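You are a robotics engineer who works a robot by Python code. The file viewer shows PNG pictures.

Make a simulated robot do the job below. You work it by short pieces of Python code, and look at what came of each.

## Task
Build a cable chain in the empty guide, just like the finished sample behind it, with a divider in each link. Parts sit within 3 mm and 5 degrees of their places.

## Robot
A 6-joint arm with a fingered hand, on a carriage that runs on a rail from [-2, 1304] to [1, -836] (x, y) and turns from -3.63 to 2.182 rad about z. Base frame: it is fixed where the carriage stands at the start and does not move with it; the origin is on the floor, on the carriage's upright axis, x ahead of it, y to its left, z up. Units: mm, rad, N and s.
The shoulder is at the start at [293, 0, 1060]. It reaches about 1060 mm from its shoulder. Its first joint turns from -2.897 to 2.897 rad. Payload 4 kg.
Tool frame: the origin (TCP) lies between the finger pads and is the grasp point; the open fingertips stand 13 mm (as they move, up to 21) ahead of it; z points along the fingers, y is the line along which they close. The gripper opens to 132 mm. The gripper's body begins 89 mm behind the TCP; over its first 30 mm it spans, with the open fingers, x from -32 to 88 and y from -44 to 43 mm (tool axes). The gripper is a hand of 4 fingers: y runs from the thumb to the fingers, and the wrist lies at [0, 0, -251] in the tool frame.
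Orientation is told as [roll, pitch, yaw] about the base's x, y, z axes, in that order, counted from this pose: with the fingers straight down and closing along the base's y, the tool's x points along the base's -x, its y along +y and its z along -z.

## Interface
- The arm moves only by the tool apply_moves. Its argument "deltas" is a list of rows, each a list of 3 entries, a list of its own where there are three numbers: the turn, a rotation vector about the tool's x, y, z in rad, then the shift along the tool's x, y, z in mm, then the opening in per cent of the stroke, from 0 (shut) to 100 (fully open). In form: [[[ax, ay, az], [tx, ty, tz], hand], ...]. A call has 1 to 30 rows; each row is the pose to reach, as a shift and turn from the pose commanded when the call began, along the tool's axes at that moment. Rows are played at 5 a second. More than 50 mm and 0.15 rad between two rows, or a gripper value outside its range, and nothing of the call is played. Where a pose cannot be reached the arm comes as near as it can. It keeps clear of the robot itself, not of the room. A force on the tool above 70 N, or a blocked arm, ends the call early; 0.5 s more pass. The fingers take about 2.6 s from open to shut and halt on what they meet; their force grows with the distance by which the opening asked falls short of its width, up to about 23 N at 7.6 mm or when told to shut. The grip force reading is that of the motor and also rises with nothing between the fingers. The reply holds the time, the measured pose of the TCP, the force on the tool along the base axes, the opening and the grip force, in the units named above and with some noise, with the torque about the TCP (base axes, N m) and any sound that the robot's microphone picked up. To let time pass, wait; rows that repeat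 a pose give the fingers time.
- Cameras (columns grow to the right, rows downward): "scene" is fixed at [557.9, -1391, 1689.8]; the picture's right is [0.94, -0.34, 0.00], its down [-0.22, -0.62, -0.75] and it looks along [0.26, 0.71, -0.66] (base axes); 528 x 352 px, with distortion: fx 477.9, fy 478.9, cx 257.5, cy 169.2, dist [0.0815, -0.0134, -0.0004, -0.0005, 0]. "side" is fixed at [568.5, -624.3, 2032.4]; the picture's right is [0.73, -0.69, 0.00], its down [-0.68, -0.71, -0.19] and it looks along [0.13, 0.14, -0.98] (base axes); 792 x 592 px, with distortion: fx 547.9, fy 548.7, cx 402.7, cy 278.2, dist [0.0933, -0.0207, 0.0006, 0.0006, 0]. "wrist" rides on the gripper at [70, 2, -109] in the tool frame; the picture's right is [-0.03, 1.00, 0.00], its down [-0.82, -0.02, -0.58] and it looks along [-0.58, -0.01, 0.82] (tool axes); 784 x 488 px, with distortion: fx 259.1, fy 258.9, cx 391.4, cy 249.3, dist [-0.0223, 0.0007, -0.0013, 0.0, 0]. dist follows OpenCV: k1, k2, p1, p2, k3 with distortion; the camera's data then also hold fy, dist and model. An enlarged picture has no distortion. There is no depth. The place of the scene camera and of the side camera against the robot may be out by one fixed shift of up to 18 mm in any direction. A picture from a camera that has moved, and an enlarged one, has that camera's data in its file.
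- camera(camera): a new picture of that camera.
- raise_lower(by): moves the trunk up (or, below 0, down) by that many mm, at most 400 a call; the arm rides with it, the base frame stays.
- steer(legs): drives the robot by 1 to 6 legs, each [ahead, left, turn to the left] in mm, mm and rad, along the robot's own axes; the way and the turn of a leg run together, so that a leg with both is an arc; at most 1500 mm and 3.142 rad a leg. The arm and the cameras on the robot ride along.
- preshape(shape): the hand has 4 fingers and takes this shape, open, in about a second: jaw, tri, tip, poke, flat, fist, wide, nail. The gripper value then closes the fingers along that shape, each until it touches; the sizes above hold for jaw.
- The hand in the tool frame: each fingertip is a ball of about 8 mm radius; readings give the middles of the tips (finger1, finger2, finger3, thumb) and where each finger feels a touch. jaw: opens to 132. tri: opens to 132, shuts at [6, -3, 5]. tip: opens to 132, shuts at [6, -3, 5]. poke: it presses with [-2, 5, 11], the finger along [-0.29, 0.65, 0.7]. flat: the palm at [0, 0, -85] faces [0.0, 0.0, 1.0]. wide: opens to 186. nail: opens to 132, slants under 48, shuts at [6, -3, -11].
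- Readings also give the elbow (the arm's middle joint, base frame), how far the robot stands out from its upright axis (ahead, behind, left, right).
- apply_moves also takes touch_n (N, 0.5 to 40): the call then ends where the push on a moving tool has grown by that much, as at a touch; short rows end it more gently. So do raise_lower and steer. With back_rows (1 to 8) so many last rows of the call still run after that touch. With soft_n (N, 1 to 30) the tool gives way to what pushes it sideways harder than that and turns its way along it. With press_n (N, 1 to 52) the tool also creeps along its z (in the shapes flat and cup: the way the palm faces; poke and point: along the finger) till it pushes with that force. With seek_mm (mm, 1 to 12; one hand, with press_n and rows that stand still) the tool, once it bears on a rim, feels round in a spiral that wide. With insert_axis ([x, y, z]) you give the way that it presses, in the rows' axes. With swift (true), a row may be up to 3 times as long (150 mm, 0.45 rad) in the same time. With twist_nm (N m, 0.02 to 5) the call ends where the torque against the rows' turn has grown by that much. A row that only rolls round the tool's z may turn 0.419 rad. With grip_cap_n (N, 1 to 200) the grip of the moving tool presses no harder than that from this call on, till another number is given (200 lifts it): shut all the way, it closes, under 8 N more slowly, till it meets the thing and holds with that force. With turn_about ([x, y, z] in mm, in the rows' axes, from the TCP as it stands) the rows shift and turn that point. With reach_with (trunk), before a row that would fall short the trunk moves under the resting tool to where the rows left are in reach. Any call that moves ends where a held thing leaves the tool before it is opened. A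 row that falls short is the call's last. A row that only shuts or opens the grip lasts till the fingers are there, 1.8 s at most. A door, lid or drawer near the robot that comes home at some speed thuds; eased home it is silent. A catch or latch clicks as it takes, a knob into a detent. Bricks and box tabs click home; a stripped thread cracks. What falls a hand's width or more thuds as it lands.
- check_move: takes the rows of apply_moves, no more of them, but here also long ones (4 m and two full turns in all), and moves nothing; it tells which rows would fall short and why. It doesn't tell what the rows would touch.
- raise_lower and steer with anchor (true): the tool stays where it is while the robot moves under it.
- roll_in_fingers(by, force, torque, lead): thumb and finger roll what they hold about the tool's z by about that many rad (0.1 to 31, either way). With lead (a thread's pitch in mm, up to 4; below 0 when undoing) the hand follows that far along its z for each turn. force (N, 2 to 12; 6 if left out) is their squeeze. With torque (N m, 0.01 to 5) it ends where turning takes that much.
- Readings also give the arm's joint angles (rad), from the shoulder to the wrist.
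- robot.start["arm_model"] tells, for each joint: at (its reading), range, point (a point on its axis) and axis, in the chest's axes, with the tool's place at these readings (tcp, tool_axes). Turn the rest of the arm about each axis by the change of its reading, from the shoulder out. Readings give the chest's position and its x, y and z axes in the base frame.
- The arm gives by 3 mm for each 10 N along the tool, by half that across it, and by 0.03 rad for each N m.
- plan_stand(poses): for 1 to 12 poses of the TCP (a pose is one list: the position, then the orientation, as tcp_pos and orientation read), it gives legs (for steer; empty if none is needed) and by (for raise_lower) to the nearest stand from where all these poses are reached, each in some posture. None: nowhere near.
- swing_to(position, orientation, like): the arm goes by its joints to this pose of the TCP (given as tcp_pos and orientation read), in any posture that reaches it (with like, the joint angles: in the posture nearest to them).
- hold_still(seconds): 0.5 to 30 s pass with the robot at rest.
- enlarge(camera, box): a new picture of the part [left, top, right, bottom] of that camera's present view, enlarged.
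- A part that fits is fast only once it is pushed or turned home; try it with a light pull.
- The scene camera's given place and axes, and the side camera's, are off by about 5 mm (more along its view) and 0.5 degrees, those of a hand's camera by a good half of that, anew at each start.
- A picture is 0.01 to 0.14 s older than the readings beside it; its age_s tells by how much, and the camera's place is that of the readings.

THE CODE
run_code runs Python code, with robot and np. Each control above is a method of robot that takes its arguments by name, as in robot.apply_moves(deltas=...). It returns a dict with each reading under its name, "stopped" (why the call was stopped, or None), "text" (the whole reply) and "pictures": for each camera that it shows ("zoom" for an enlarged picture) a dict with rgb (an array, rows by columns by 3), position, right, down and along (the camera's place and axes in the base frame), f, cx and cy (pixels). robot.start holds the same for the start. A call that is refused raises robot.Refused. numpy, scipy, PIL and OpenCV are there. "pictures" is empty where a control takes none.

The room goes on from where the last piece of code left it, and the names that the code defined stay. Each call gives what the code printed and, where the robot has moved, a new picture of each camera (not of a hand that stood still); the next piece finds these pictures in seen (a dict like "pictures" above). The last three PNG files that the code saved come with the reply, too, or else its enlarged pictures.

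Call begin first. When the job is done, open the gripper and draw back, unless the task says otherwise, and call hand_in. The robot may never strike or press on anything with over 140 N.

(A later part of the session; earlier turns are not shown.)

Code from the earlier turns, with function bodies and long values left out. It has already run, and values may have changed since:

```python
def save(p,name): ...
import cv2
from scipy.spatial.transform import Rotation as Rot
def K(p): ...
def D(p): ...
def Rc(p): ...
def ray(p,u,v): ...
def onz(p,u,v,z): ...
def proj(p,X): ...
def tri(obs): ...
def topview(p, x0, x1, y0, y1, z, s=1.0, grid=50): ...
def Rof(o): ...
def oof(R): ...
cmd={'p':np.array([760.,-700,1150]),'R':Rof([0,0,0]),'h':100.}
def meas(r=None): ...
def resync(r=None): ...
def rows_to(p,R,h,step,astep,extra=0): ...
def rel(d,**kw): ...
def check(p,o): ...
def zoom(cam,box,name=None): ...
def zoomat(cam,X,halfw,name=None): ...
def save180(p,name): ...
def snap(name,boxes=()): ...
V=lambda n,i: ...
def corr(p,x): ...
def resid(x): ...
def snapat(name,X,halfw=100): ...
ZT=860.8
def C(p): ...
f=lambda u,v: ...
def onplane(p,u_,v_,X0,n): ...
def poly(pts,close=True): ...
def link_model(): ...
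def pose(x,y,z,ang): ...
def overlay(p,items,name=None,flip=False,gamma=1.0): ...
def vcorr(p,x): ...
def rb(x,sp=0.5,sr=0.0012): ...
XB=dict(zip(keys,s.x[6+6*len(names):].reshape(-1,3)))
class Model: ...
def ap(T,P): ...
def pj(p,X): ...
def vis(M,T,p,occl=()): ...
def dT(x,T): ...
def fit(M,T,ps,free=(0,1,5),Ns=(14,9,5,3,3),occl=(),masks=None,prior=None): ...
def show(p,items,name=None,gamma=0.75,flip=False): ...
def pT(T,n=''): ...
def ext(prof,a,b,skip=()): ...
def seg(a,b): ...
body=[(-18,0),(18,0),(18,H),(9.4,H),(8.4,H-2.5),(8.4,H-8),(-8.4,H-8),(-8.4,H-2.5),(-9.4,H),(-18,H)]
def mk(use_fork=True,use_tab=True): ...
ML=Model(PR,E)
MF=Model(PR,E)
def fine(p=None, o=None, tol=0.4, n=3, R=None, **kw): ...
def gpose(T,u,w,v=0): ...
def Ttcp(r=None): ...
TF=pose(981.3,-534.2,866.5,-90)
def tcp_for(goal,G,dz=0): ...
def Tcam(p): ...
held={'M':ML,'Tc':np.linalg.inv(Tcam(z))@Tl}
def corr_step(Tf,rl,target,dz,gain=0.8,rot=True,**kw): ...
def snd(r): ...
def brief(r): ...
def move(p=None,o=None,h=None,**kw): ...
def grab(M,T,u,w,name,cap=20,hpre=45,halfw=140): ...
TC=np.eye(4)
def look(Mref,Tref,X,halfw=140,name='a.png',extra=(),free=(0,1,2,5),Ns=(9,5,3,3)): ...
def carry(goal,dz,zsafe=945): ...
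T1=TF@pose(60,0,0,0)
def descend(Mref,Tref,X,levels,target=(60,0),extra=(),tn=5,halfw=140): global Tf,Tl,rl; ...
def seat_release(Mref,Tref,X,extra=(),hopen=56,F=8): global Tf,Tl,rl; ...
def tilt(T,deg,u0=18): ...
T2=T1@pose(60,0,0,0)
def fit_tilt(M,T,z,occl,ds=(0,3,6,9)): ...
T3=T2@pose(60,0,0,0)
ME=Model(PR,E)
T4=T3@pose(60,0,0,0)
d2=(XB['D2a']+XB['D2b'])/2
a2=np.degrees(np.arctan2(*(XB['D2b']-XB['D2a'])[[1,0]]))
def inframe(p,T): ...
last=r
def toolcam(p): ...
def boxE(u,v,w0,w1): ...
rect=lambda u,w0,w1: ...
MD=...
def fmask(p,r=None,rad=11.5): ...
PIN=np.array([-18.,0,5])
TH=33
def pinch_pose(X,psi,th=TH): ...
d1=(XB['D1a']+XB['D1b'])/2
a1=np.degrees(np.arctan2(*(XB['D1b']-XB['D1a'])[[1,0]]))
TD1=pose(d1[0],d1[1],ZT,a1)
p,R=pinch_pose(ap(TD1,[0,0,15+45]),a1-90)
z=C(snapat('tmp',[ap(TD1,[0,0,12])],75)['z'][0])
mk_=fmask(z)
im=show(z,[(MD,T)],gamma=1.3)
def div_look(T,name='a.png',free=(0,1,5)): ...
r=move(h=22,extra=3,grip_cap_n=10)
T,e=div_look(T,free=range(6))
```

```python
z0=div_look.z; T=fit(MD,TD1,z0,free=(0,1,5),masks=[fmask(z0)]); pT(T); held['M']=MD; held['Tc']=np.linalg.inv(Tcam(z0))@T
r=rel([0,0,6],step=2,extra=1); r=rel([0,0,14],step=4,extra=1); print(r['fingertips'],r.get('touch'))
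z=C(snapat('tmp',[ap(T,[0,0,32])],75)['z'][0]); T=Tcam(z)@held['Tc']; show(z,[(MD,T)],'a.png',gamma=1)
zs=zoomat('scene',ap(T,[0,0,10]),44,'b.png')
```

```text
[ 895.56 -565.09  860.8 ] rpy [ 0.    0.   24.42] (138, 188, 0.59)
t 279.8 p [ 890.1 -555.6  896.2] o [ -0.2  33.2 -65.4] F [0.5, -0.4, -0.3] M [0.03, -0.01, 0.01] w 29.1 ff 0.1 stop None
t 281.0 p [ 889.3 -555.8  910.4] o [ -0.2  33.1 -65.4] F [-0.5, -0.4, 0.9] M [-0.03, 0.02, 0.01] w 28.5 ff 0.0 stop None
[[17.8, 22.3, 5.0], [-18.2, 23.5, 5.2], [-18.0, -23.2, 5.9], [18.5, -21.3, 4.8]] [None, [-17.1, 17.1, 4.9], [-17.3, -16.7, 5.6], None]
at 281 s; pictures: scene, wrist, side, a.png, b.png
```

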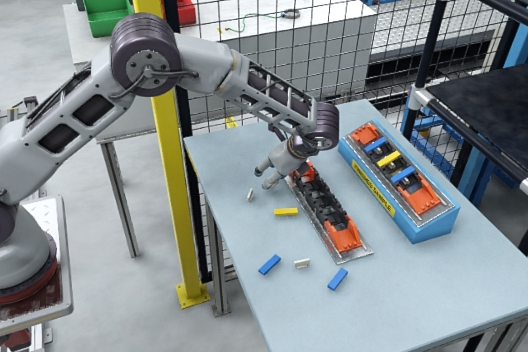

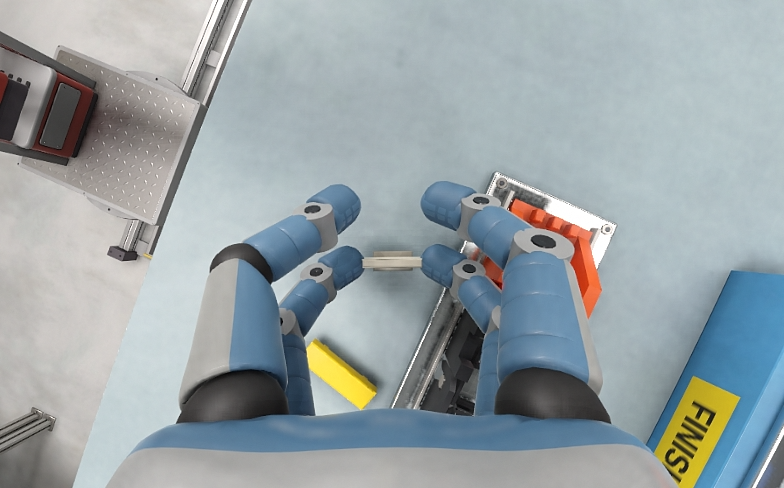

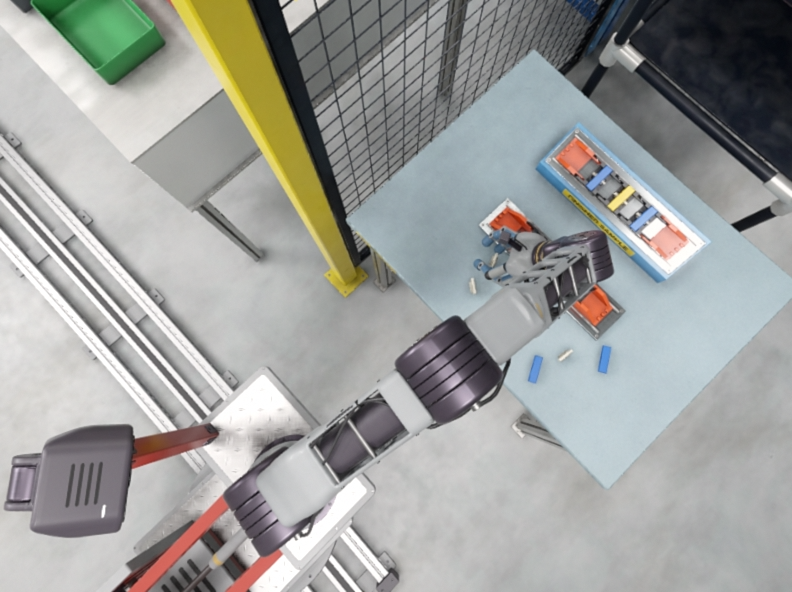

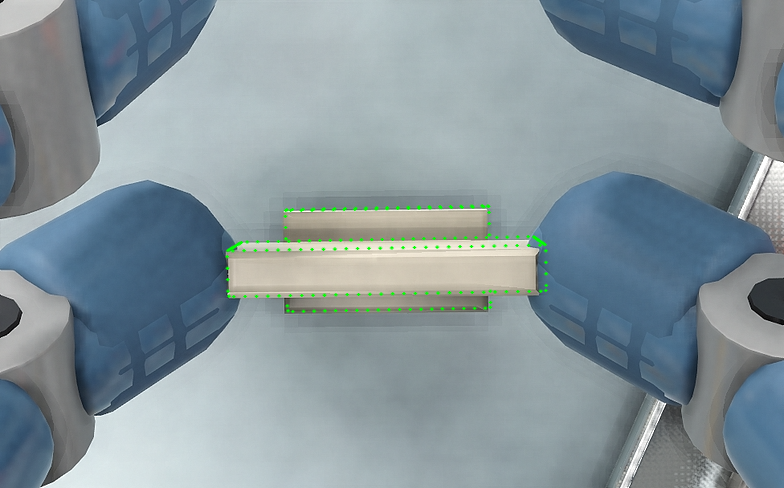

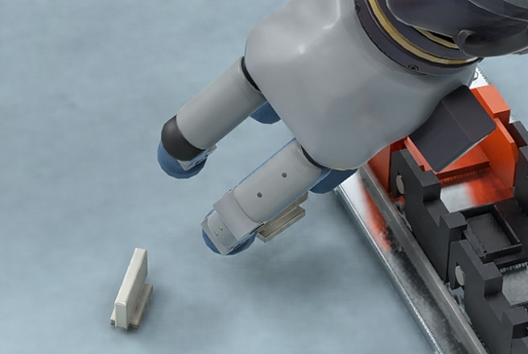

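```python
PR,E=mk()
for sg in (1,-1): PR+=[(body,sg*20,sg*28)]; E+=ext(body,sg*20,sg*28,skip=(9,))
PR+=[([(-18,0),(18,0),(18,4),(-18,4)],-20,20)]
E+=seg((-18,-20,4),(-18,20,4))+seg((18,-20,4),(18,20,4))
E+=poly([(-14.3,-8.4,7),(14.3,-8.4,7),(14.3,8.4,7),(-14.3,8.4,7)])
ML2=Model(PR,E)
LK=[T1,T2,T3]
def neighbours(i):
    A=[(MF,TF),(ML,T1),(ML,T2),(ML,T3),(ME,T4)]
    return [A[i],A[i+2]]
def look2(i,name='a.png',halfw=120,free=(0,1,5),wz=15,extra=()):
    Tref=LK[i]; z=C(snapat('tmp',[ap(Tref,[0,0,wz])],halfw)['z'][0]); mk_=fmask(z)
    Tl=Tcam(z)@held['Tc']
    if free:
        Tl=fit(held['M'],Tl,z,free=free,Ns=(6,4,3),masks=[mk_]); Tc=np.linalg.inv(Tcam(z))@Tl
        print('  in-hand change',Tc[:3,3]-held['Tc'][:3,3],fit.q); held['Tc']=Tc
    Tf=fit(ML2,Tref,z,free=(0,1,2,5),occl=[(held['M'],Tl)]+neighbours(i)+list(extra),masks=[mk_],Ns=(14,9,5,3,3))
    rel_=np.linalg.inv(Tf)@Tl
    pT(Tf,'  ref'); print('  held in ref frame',rel_[:3,3],Rot.from_matrix(rel_[:3,:3]).as_euler('xyz',degrees=True),'cmd',cmd['p'])
    show(z,[(held['M'],Tl),(ML2,Tf)],name); look2.z=z
    return Tl,Tf,rel_
def carry_div(i,dz=36):
    G=TC@held['Tc']; goal=LK[i]@pose(0,0,4,0); p,R=tcp_for(goal,G,dz)
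    move([cmd['p'][0],cmd['p'][1],955],step=10,quiet=True)
    print(check([p[0],p[1],955],np.degrees(oof(R))))
    move([p[0],p[1],955],R=R,step=15,astep=0.08,quiet=True); return move(p,R=R,step=4,extra=2)
r=carry_div(0); print(r.get('touch'),r['joint angles'])
Tl,Tf,rl=look2(0)
```

```text
every row is in reach
fingertips at the last pose, as now bent (base frame): [[1011.0, -615.0, 960.0], [981.0, -616.0, 941.0], [981.0, -570.0, 941.0], [1012.0, -571.0, 961.0]]
t 289.9 p [ 992.4 -592.3  934.9] o [  -0.4   33.3 -179.9] F [0.2, -0.2, 0.4] M [-0.01, 0.01, 0.0] w 29.3 ff 0.0 stop None
[None, [-17.9, 17.2, 4.6], [-17.7, -16.9, 4.9], None] [-0.014, 0.595, 0.0, 1.78, -0.007, 0.185, 1.593]
  in-hand change [-0.42  0.69  0.04] (132, 187, 0.49)
  ref [ 981.57 -593.42  866.63] rpy [  0.     0.   -90.16] (385, 732, 0.32)
  held in ref frame [-1.78 -0.78 39.55] [ 0.11  0.36 -0.69] cmd [ 992.79 -593.29  935.06]
at 290 s; pictures: scene, wrist, side, a.png
```

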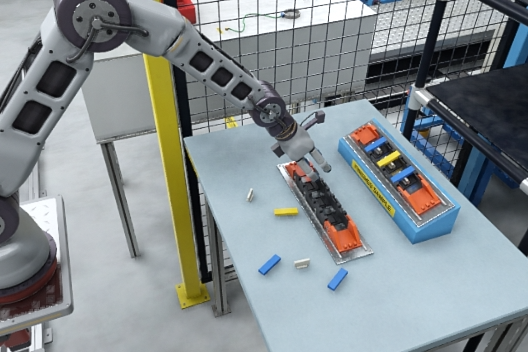

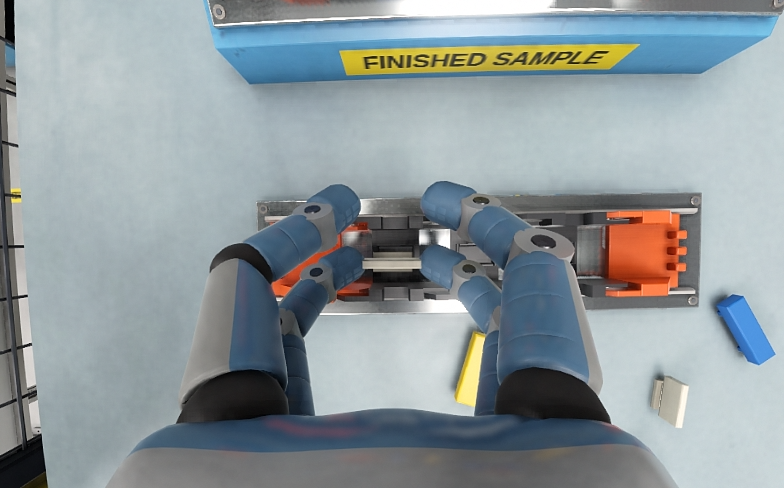

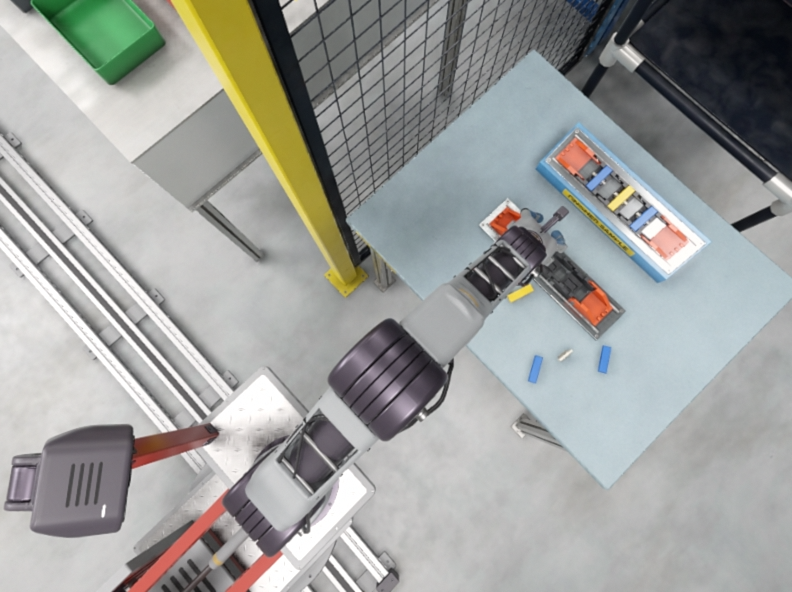

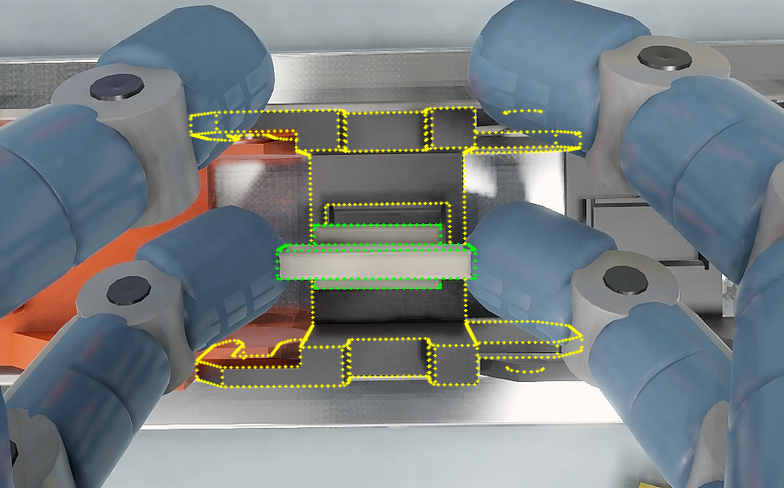

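```python
def descend2(i,levels,tn=2.5,rot=False,gain=0.7,**kw):
    global Tl,Tf,rl
    for lv in levels:
        r=corr_step(Tf,rl,(0,0),lv-rl[2,3],gain=gain,rot=False,step=1.5 if lv>12 else 0.8,touch_n=tn); print('  touch',r.get('touch'))
        Tl,Tf,rl=look2(i,**kw)
        if r['stopped']: return False
    return True
def yawfix(gain=0.8):
    e=Rot.from_matrix(rl[:3,:3]).as_euler('xyz')[2]
    X=Tl[:3,3]; Rz=Rot.from_euler('z',-gain*e).as_matrix()
    return move(X+Rz@(cmd['p']-X),R=Rz@cmd['R'],extra=1)
yawfix(); Tl,Tf,rl=look2(0)
ok=descend2(0,[26,16,11])
print(last['joint angles'])
```

```text
t 290.4 p [ 992.3 -592.3  934.7] o [   0.1   33.1 -179. ] F [-0.6, 0.8, -0.6] M [0.03, 0.0, 0.01] w 29.1 ff 0.1 stop None
  in-hand change [ 0.55 -0.15 -0.01] (133, 187, 0.43)
  ref [ 982.3  -594.54  867.9 ] rpy [  0.     0.   -89.95] (393, 735, 0.36)
  held in ref frame [-0.81 -0.85 39.59] [ 0.02 -0.16  1.38] cmd [ 992.7  -593.    934.99]
t 293.2 p [ 993.2 -593.9  921.9] o [   0.2   33.1 -179. ] F [-0.1, -0.9, -0.4] M [-0.01, -0.03, 0.02] w 28.6 ff 0.0 stop None
  touch [None, [-18.0, 17.1, 4.8], [-17.8, -17.3, 4.9], None]
  in-hand change [-0.43 -0.07  0.  ] (138, 187, 0.45)
  ref [ 982.98 -595.85  867.75] rpy [  0.     0.   -89.95] (411, 711, 0.35)
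  held in ref frame [-0.46  0.02 25.24] [-0.03 -0.23  0.7 ] cmd [ 993.28 -593.63  921.5 ]
t 295.2 p [ 992.6 -595.3  913.7] o [   0.2   33.1 -179. ] F [0.7, 0.3, -0.2] M [-0.01, -0.02, 0.01] w 29.0 ff 0.0 stop None
  touch [None, [-17.8, 16.9, 4.2], [-17.9, -17.1, 5.1], None]
  in-hand change [0.16 0.11 0.  ] (133, 187, 0.45)
  ref [ 981.77 -595.94  867.82] rpy [  0.     0.   -90.02] (409, 736, 0.32)
  held in ref frame [ 1.38 -0.48 17.07] [-0.02 -0.3   1.13] cmd [ 993.13 -594.22  912.55]
t 297.4 p [ 993.2 -593.9  905.1] o [   0.2   33.1 -179. ] F [-0.8, -0.2, -0.3] M [0.01, 0.0, 0.03] w 28.8 ff 0.1 stop None
  touch [None, [-17.9, 17.2, 5.0], [-18.4, -17.0, 5.1], None]
  in-hand change [-0.19 -0.02  0.  ] (137, 187, 0.44)
  ref [ 981.97 -595.21  866.84] rpy [  0.     0.   -90.16] (412, 754, 0.37)
  held in ref frame [-1.3   0.46  9.75] [-0.02 -0.22  0.7 ] cmd [ 993.41 -593.38  906.21]
[-0.014, 0.644, 0.0, 1.785, -0.028, 0.134, 1.602]
at 297 s; pictures: scene, wrist, side, a.png
```

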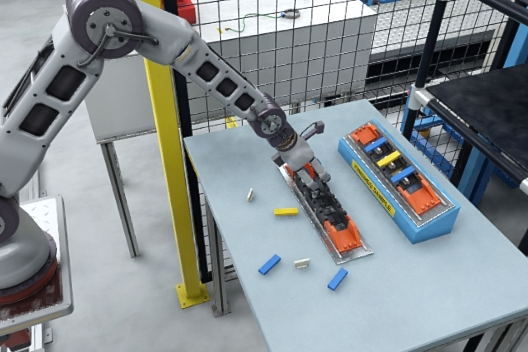

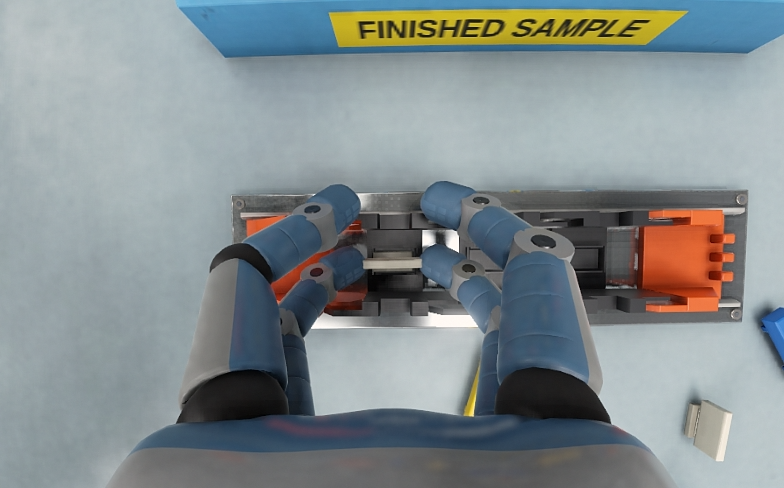

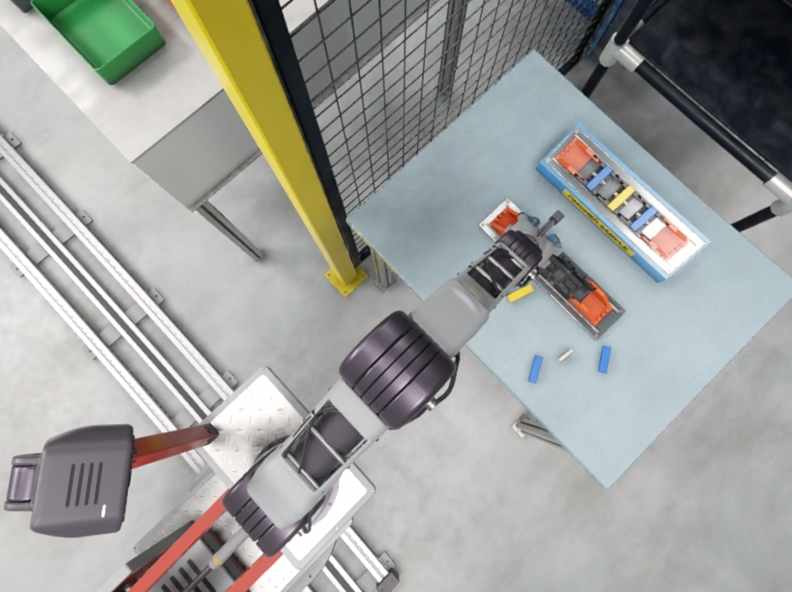

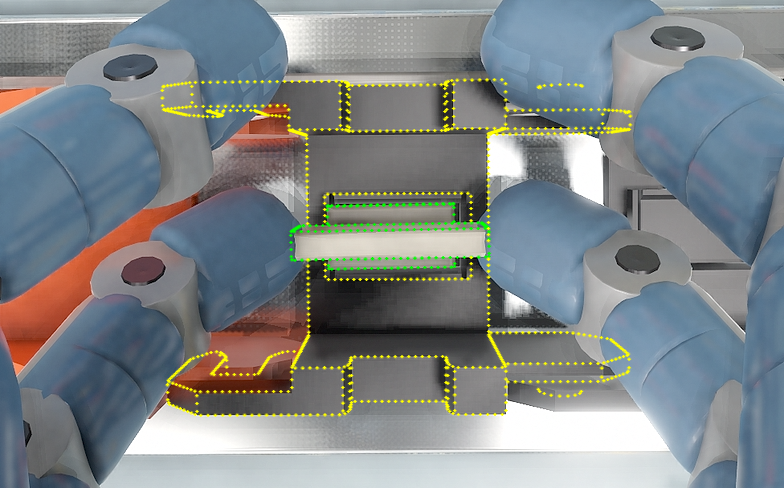

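```python
for k in range(4):
    if abs(rl[0,3])<0.6 and abs(rl[1,3])<0.6: break
    corr_step(Tf,rl,(0,0),min(0,8.5-rl[2,3]),gain=0.55,rot=False,step=1); Tl,Tf,rl=look2(0,halfw=100)
ok=descend2(0,[6],gain=0.4,halfw=100)
```

```text
t 298.3 p [ 993.1 -594.6  906.2] o [   0.2   33.1 -179. ] F [0.0, 0.2, -0.5] M [-0.01, 0.0, 0.02] w 29.0 ff 0.0 stop None
  in-hand change [-0.04 -0.04 -0.  ] (136, 187, 0.4)
  ref [ 980.67 -594.32  866.17] rpy [  0.     0.   -90.07] (402, 716, 0.37)
  held in ref frame [-0.36  0.17  9.82] [-0.07 -0.18  0.67] cmd [ 993.15 -594.2   905.21]
t 299.9 p [ 993.9 -593.2  902.4] o [   0.2   33.1 -179. ] F [-0.1, 0.1, -0.2] M [-0.01, -0.02, 0.01] w 28.9 ff 0.0 stop None
  touch [None, [-18.2, 16.7, 5.3], [-18.8, -16.9, 5.6], None]
  in-hand change [ 0.29  0.06 -0.  ] (134, 187, 0.5)
  ref [ 982.6  -595.44  869.77] rpy [  0.     0.   -90.01] (282, 764, 0.79)
  held in ref frame [-0.11  0.41  2.72] [-0.05 -0.24  0.99] cmd [ 993.24 -594.11  901.59]
at 300 s; pictures: scene, wrist, side, a.png
```

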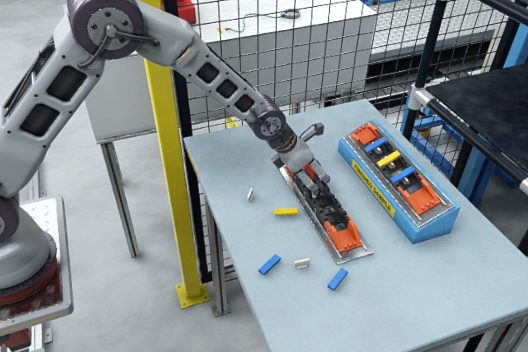

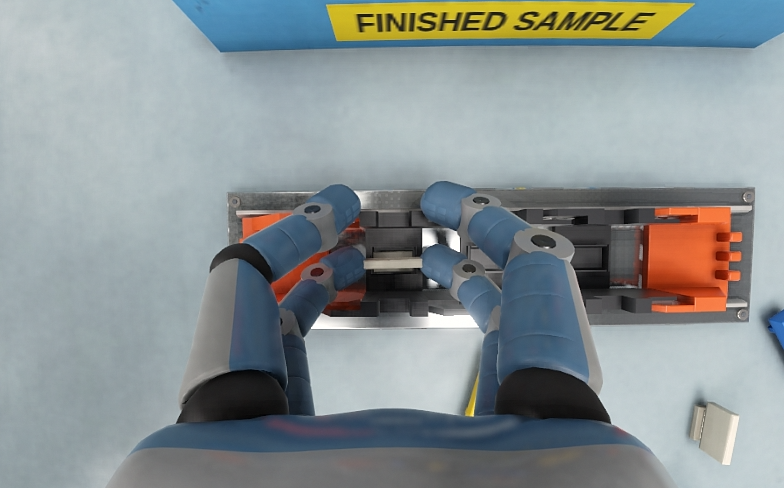

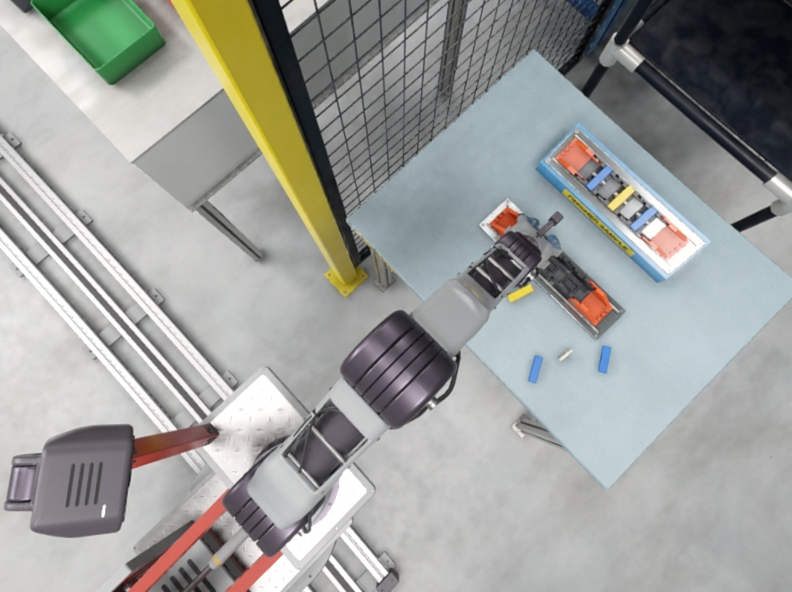

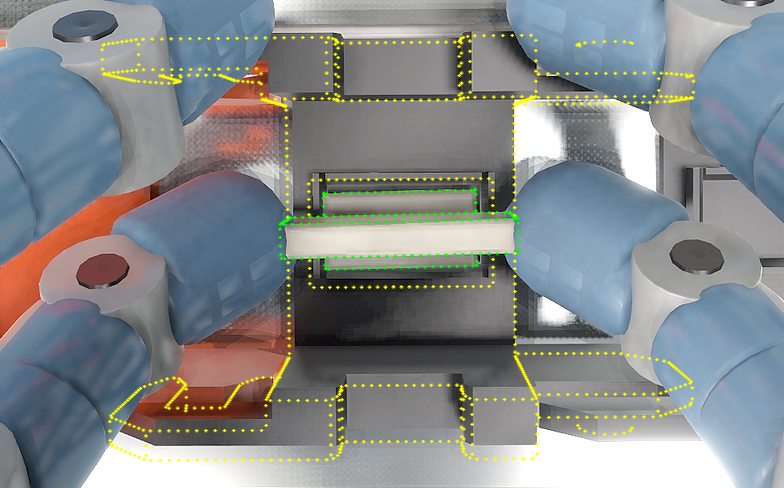

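```python
def multifit(M,T,z,free,occl=(),masks=None,seeds=((0,0),(1.5,0),(-1.5,0),(0,1.5),(0,-1.5)),Ns=(12,8,5,3,3)):
    best=None
    for s_ in seeds:
        T0=T.copy();T0[:2,3]+=s_; Ta=fit(M,T0,z,free=free,occl=occl,masks=masks,Ns=Ns); sc=fit.q[0]/fit.q[1]/(fit.q[2]+0.1)
        if best is None or sc>best[0]: best=(sc,Ta,fit.q)
    fit.q=best[2]; return best[1]
def look2(i,name='a.png',halfw=110,free=(0,1,5),wz=15,extra=(),z=None):
    Tref=LK[i]
    if z is None: z=C(snapat('tmp',[ap(Tref,[0,0,wz])],halfw)['z'][0])
    mk_=fmask(z); Tl=Tcam(z)@held['Tc']
    if free:
        Tl=fit(held['M'],Tl,z,free=free,Ns=(6,4,3),masks=[mk_]); Tc=np.linalg.inv(Tcam(z))@Tl
        print('  in-hand change',Tc[:3,3]-held['Tc'][:3,3],fit.q); held['Tc']=Tc
    Tf=multifit(ML2,Tref,z,free=(0,1,2,5),occl=[(held['M'],Tl)]+neighbours(i)+list(extra),masks=[mk_])
    rel_=np.linalg.inv(Tf)@Tl
    pT(Tf,'  ref'); print('  held in ref frame',rel_[:3,3],Rot.from_matrix(rel_[:3,:3]).as_euler('xyz',degrees=True),'cmd',cmd['p'])
    show(z,[(held['M'],Tl),(ML2,Tf)],name); look2.z=z
    return Tl,Tf,rel_
Tl,Tf,rl=look2(0,z=look2.z)
```

```text
Traceback (most recent call last):
  File "code63", line 19, in <module>
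    Tl,Tf,rl=look2(0,z=look2.z)
                       ^^^^^^^
AttributeError: 'function' object has no attribute 'z'
at 300 s; pictures: none, as the robot has not moved
```

```python
Tl,Tf,rl=look2(0)
```

```text
in-hand change [-0.02 -0.02 -0.  ] (134, 187, 0.41)
  ref [ 983.53 -595.86  866.6 ] rpy [  0.     0.   -90.11] (393, 723, 0.36)
  held in ref frame [-0.56 -0.5   5.9 ] [-0.05 -0.24  1.09] cmd [ 993.24 -594.11  901.59]
at 300 s; pictures: a.png
```

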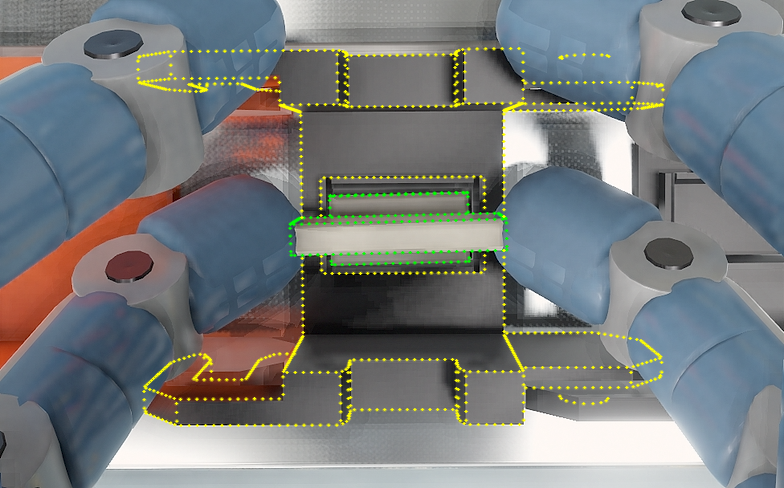

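```python
ok=descend2(0,[3.0],gain=0.6,tn=2.5)
print(last['fingertips'],last['mean force'] if 'mean force' in last else '')
```

```text
STOP: stopped in row 6: the force on the tool changed by as much as was asked; the commanded pose now lies on the row's line, as far along as the tool got
t 301.7 p [ 993.8 -595.   898.9] o [   0.1   33.1 -179. ] F [0.3, 0.1, 0.5] M [0.01, 0.04, 0.02] w 28.8 ff 0.2 stop stopped in row 6: the force on the tool changed by as much as was asked; the commanded pose now lies on the row's line, as far along as the tool got
  touch [None, [-17.8, 16.6, 5.3], [-18.0, -17.0, 5.0], [12.4, -21.8, 10.0]]
  in-hand change [-0.05 -0.04 -0.  ] (135, 187, 0.48)
  ref [ 981.02 -594.99  867.8 ] rpy [  0.     0.   -89.71] (394, 735, 0.41)
  held in ref frame [0.38 0.08 3.9 ] [-0.08 -0.25  0.43] cmd [ 993.8 -595.   898.9]
[[17.8, 22.3, 5.0], [-17.9, 23.2, 5.2], [-17.8, -22.8, 4.5], [18.5, -21.3, 4.8]] [-0.16, 0.74, 2.04]
at 302 s; pictures: scene, wrist, side, a.png
```

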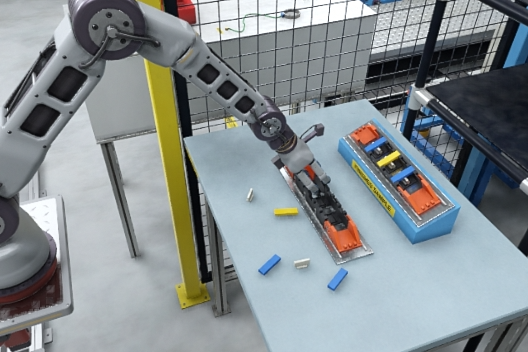

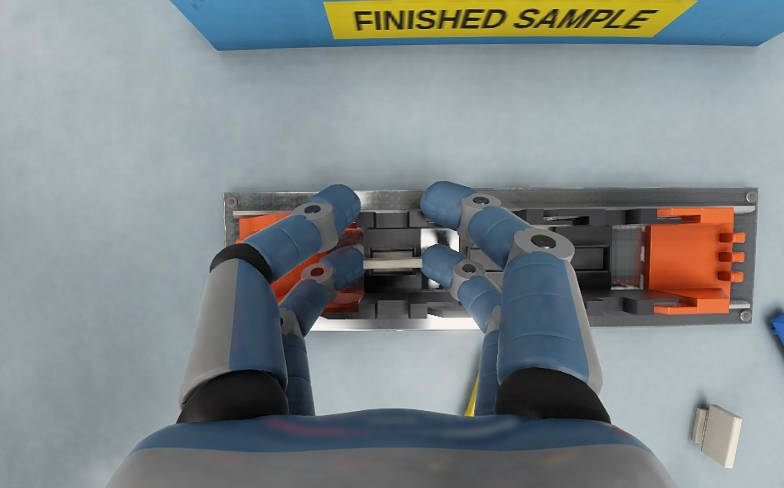

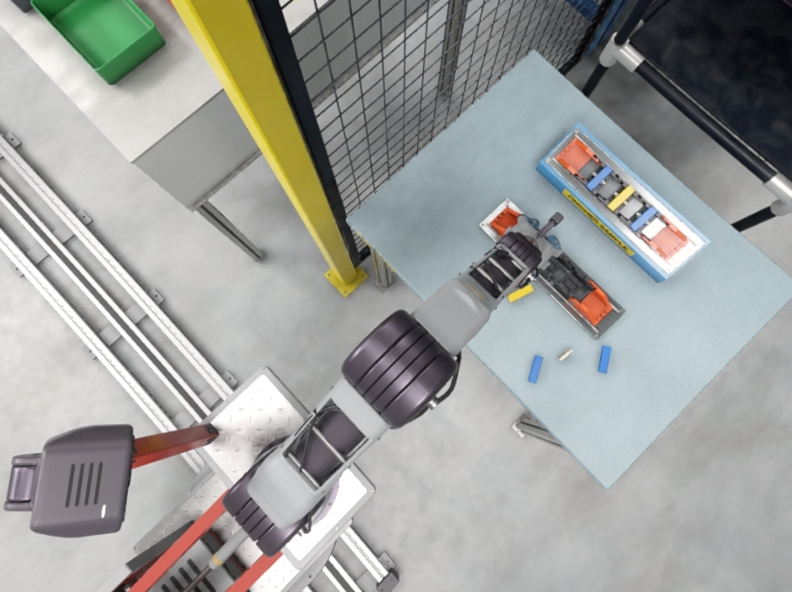

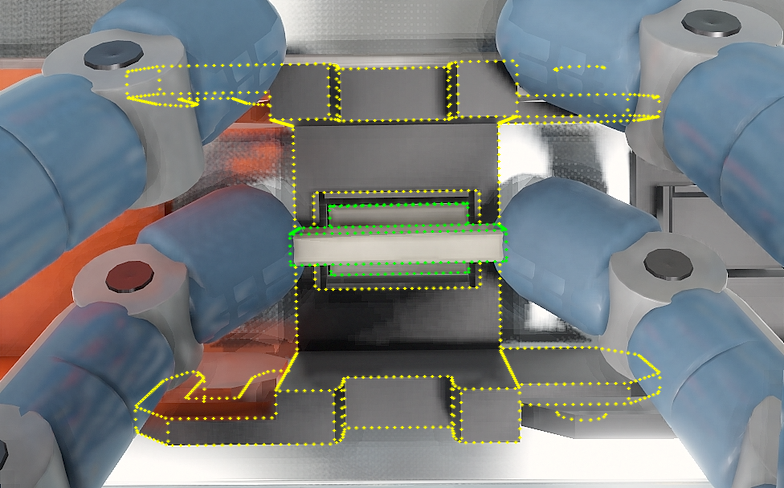

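```python
r=rel([0,0,0.6],h=31,extra=2); print(r.get('touch'))
rel([0,0,10],step=2,quiet=True); rel([0,0,25],step=6,extra=1)
def check_div(i,name='a.png',halfw=90):
    z=C(snapat('tmp',[ap(LK[i],[0,0,15])],halfw)['z'][0]); mk_=fmask(z); Td=LK[i]@pose(0,0,4,0)
    Tf=multifit(ML2,LK[i],z,free=(0,1,2,5),occl=[(MD,Td)]+neighbours(i),masks=[mk_]); pT(Tf,'link')
    Td=fit(MD,Tf@pose(0,0,4,0),z,free=(0,1,2,5),masks=[mk_],Ns=(9,5,3)); pT(np.linalg.inv(Tf)@Td,'divider in link'); show(z,[(MD,Td),(ML2,Tf)],name)
check_div(0)
zs=zoomat('scene',ap(T1,[0,0,10]),44,'b.png')
```

```text
t 303.2 p [ 994.  -594.8  899.2] o [   0.1   33.1 -179. ] F [0.1, 0.5, 1.1] M [0.0, -0.03, 0.01] w 39.8 ff 0.1 stop None
[[12.6, 29.1, 10.4], None, None, [12.4, -29.1, 10.5]]
t 306.0 p [ 994.2 -594.5  933.6] o [   0.2   33.1 -179. ] F [0.4, 0.5, 0.5] M [-0.01, 0.0, 0.01] w 40.4 ff 0.0 stop None
link [ 981.01 -595.09  867.39] rpy [  0.     0.   -89.75] (537, 754, 0.36)
divider in link [-0.05 -0.01  6.08] rpy [0.   0.   0.65] (158, 189, 0.31)
at 306 s; pictures: scene, wrist, side, a.png, b.png
```

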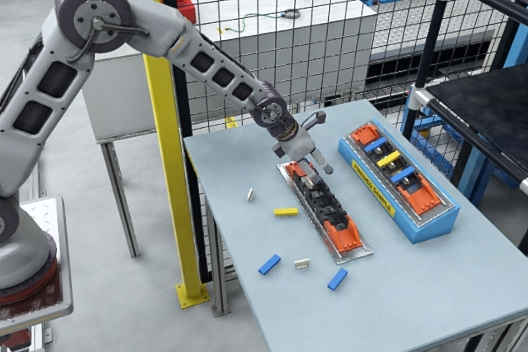

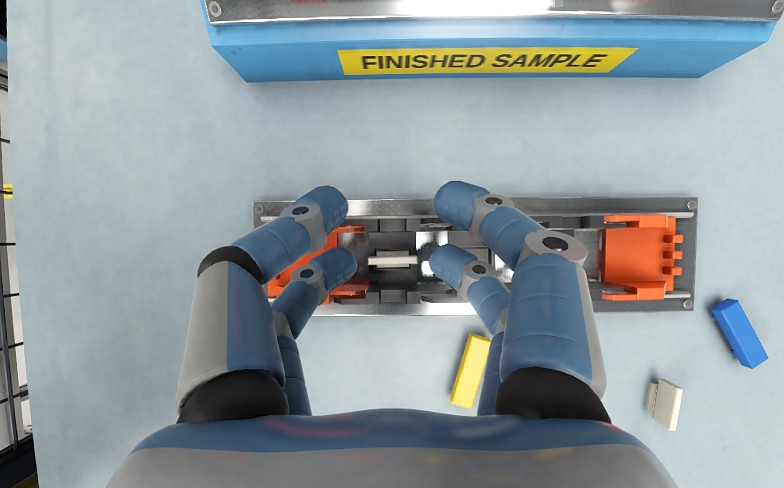

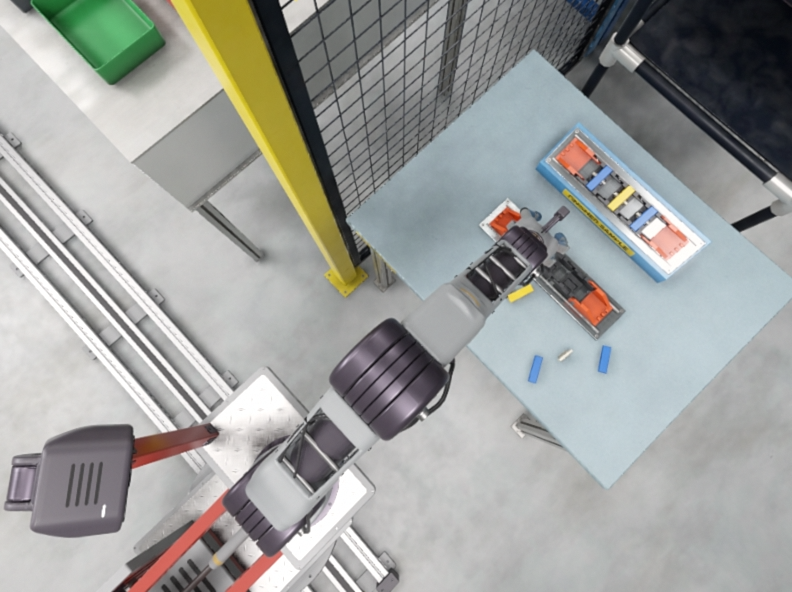

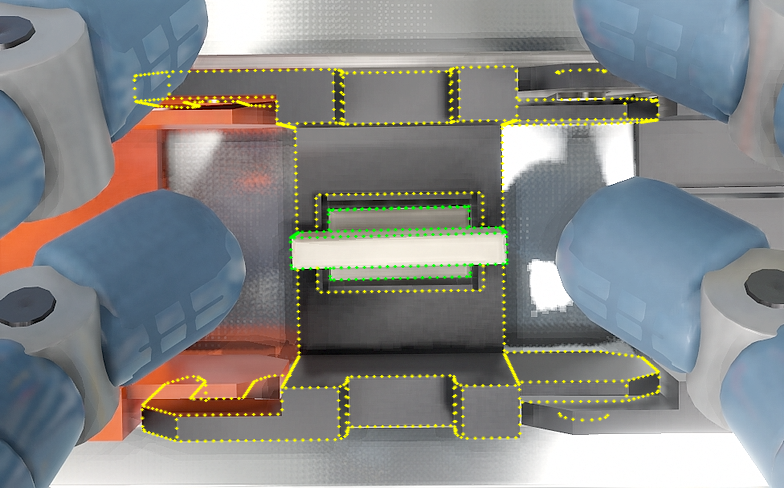

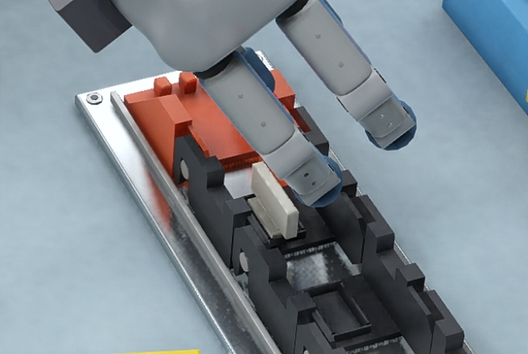

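```python
def approach_div(T):
    a=np.degrees(np.arctan2(T[1,0],T[0,0]))
    p,R=pinch_pose(ap(T,[0,0,14.5+25]),a-90)
    move([cmd['p'][0],cmd['p'][1],960],step=10,quiet=True,h=33)
    print(check([p[0],p[1],960],[0,TH,a-90]))
    move([p[0],p[1],960],R=R,step=20,astep=0.1,quiet=True); r=move(p,R=R,step=8,extra=2); print(r['joint angles'])
    T,e=div_look(T); return T,e
def down_div(T,e):
    r=rel([e[0]*.7,e[1]*.7,e[2]+7],step=3,extra=2,touch_n=3); T,e=div_look(T)
    r=rel([e[0]*.7,e[1]*.7,e[2]+0.3],step=1.5,extra=2,touch_n=3); T,e=div_look(T)
    for k in range(3):
        el=T[:3,:3].T@e
        if abs(el[1])<0.5 and abs(el[0])<1.2 and -1.5<el[2]<1.0: break
        r=rel(e*0.6,step=1,extra=2); T,e=div_look(T)
    return T,e
TD2=pose(d2[0],d2[1],ZT,a2)
T,e=approach_div(TD2); T,e=down_div(T,e)
```

```text
every row is in reach
fingertips at the last pose, as now bent (base frame): [[820.0, -533.0, 966.0], [844.0, -551.0, 946.0], [811.0, -599.0, 946.0], [785.0, -582.0, 965.0]]
t 314.3 p [ 818.  -568.   914.4] o [  0.2  33.  -34.3] F [0.4, 0.0, -0.2] M [0.01, 0.0, -0.01] w 42.5 ff 0.2 stop None
[0.068, 0.771, 0.0, 1.501, 0.291, 1.386, -1.161]
 div [ 827.51 -575.63  860.8 ] rpy [ 0.    0.   55.62] (154, 189, 0.64)
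  target-pinch in divider axes [  0.7    0.17 -24.35] yaw err -0.04892499845441618
t 316.1 p [ 820.  -569.   897.7] o [  0.2  33.  -34.3] F [0.0, -0.2, 0.6] M [0.0, 0.01, 0.01] w 42.5 ff 0.1 stop None
 div [ 829.17 -574.82  860.8 ] rpy [ 0.    0.   55.54] (154, 188, 0.63)
  target-pinch in divider axes [-0.11  0.57 -7.67] yaw err -0.04462171436213613
t 317.7 p [ 816.6 -568.2  889.1] o [  0.2  33.  -34.3] F [-0.1, -1.3, 0.0] M [0.03, 0.01, -0.01] w 42.5 ff 0.0 stop None
 div [ 827.22 -574.63  860.8 ] rpy [ 0.   0.  55.6] (155, 187, 0.5)
  target-pinch in divider axes [ 0.27 -1.2   0.23] yaw err -0.08087799045836438
t 318.4 p [ 816.6 -568.2  889.2] o [  0.2  33.  -34.3] F [0.2, 1.0, -0.7] M [0.02, 0.04, -0.03] w 42.5 ff 0.1 stop None
 div [ 827.24 -574.63  860.8 ] rpy [ 0.    0.   55.59] (155, 187, 0.53)
  target-pinch in divider axes [ 0.28 -1.2   0.12] yaw err -0.0774753470433283
t 319.1 p [ 818.3 -567.8  889.3] o [  0.2  33.  -34.3] F [0.9, 0.8, -0.3] M [0.02, 0.05, 0.0] w 42.5 ff 0.0 stop None
 div [ 828.68 -575.14  860.8 ] rpy [ 0.    0.   55.68] (157, 187, 0.52)
  target-pinch in divider axes [ 0.08 -0.16  0.43] yaw err -0.04090060758388356
at 319 s; pictures: scene, wrist, side, a.png
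```

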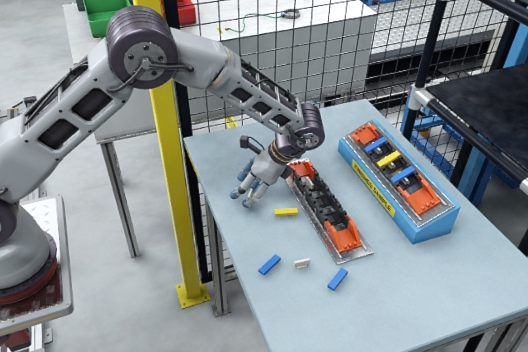

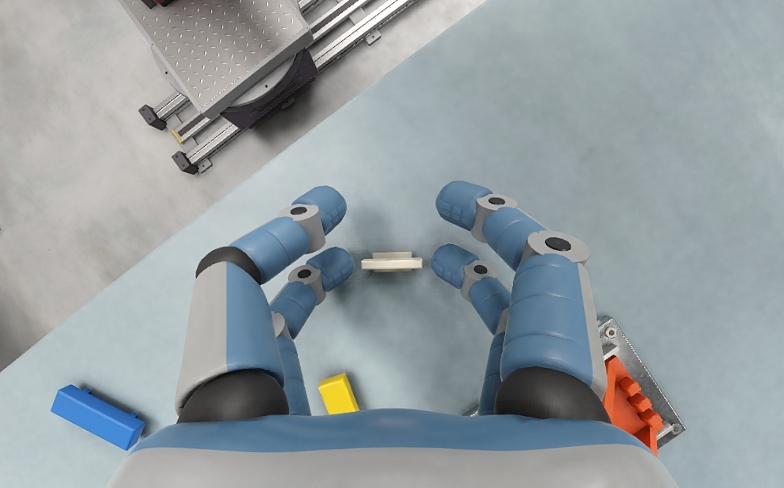

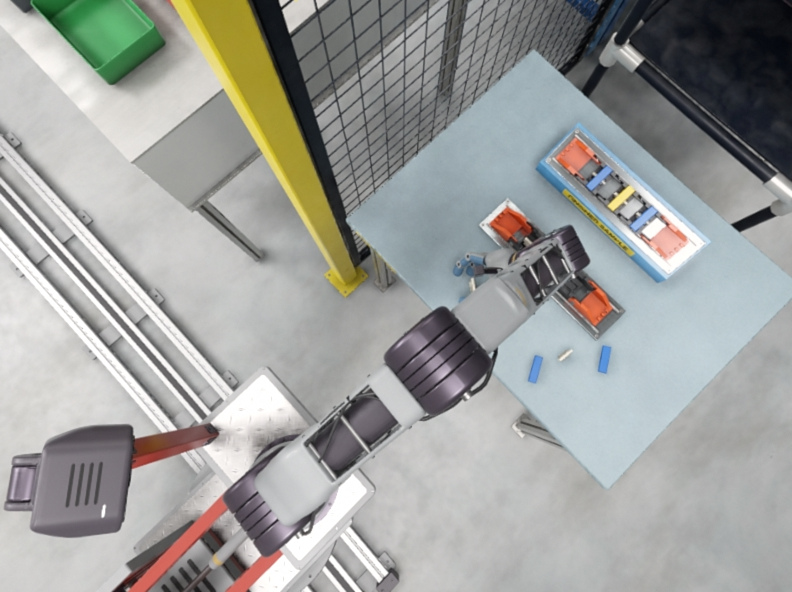

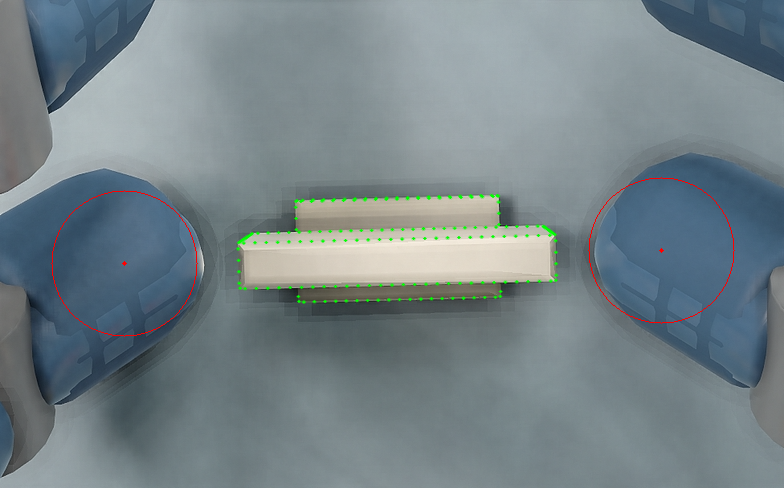

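```python
def pinch_div(T):
    z0=div_look.z; held['M']=MD; held['Tc']=np.linalg.inv(Tcam(z0))@T
    r=move(h=22,extra=3,grip_cap_n=10); print(r['fingertips'],r.get('touch'))
    r=rel([0,0,6],step=2,extra=1,quiet=True); r=rel([0,0,14],step=4,extra=1); print(r.get('touch'))
    z=C(snapat('tmp',[ap(T,[0,0,32])],75)['z'][0]); Tl=Tcam(z)@held['Tc']
    Tl=fit(MD,Tl,z,free=(0,1,5),Ns=(12,8,5,3),masks=[fmask(z)]); Tc=np.linalg.inv(Tcam(z))@Tl; print('shift',Tc[:3,3]-held['Tc'][:3,3],fit.q); held['Tc']=Tc
    show(z,[(MD,Tl)],'b.png',gamma=1)
    assert r.get('touch') and r['touch'][1] and r['touch'][2]
pinch_div(T)
r=carry_div(1); print(r.get('touch'),r['joint angles'])
Tl,Tf,rl=look2(1,extra=[(MD,T1@pose(0,0,4,0))])
```

```text
t 320.5 p [ 818.3 -567.8  889.5] o [  0.2  33.  -34.3] F [-0.7, 0.8, 0.7] M [-0.03, 0.0, -0.06] w 28.4 ff 0.0 stop None
[[18.1, 22.5, 4.8], [-18.1, 23.7, 5.6], [-17.8, -23.9, 5.6], [18.3, -22.0, 4.6]] [None, [-17.9, 17.6, 5.7], [-18.2, -16.7, 5.8], None]
t 322.7 p [ 818.2 -569.2  910. ] o [  0.2  33.  -34.3] F [-0.2, 0.5, -0.4] M [-0.02, 0.0, 0.01] w 28.2 ff 0.0 stop None
[None, [-17.4, 17.7, 4.0], [-17.2, -17.0, 4.6], None]
shift [ 0.14 -0.06 -0.  ] (134, 187, 0.42)
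every row is in reach
fingertips at the last pose, as now bent (base frame): [[1012.0, -675.0, 961.0], [982.0, -676.0, 940.0], [982.0, -630.0, 941.0], [1012.0, -631.0, 960.0]]
t 333.6 p [ 993.  -653.1  935.6] o [   0.6   32.8 -179.3] F [0.3, 0.2, -0.2] M [-0.01, 0.01, 0.01] w 27.5 ff 0.1 stop None
[None, [-18.1, 16.7, 5.7], [-18.0, -16.9, 5.4], None] [0.087, 0.602, 0.0, 1.765, 0.206, 0.208, 1.29]
  in-hand change [ 0.41 -0.16 -0.01] (134, 187, 0.4)
  ref [ 982.18 -656.71  867.46] rpy [  0.     0.   -89.56] (406, 713, 0.35)
  held in ref frame [-0.56 -0.55 39.99] [-0.28 -0.3   0.27] cmd [ 993.61 -653.72  934.78]
at 334 s; pictures: scene, wrist, side, b.png, a.png
```

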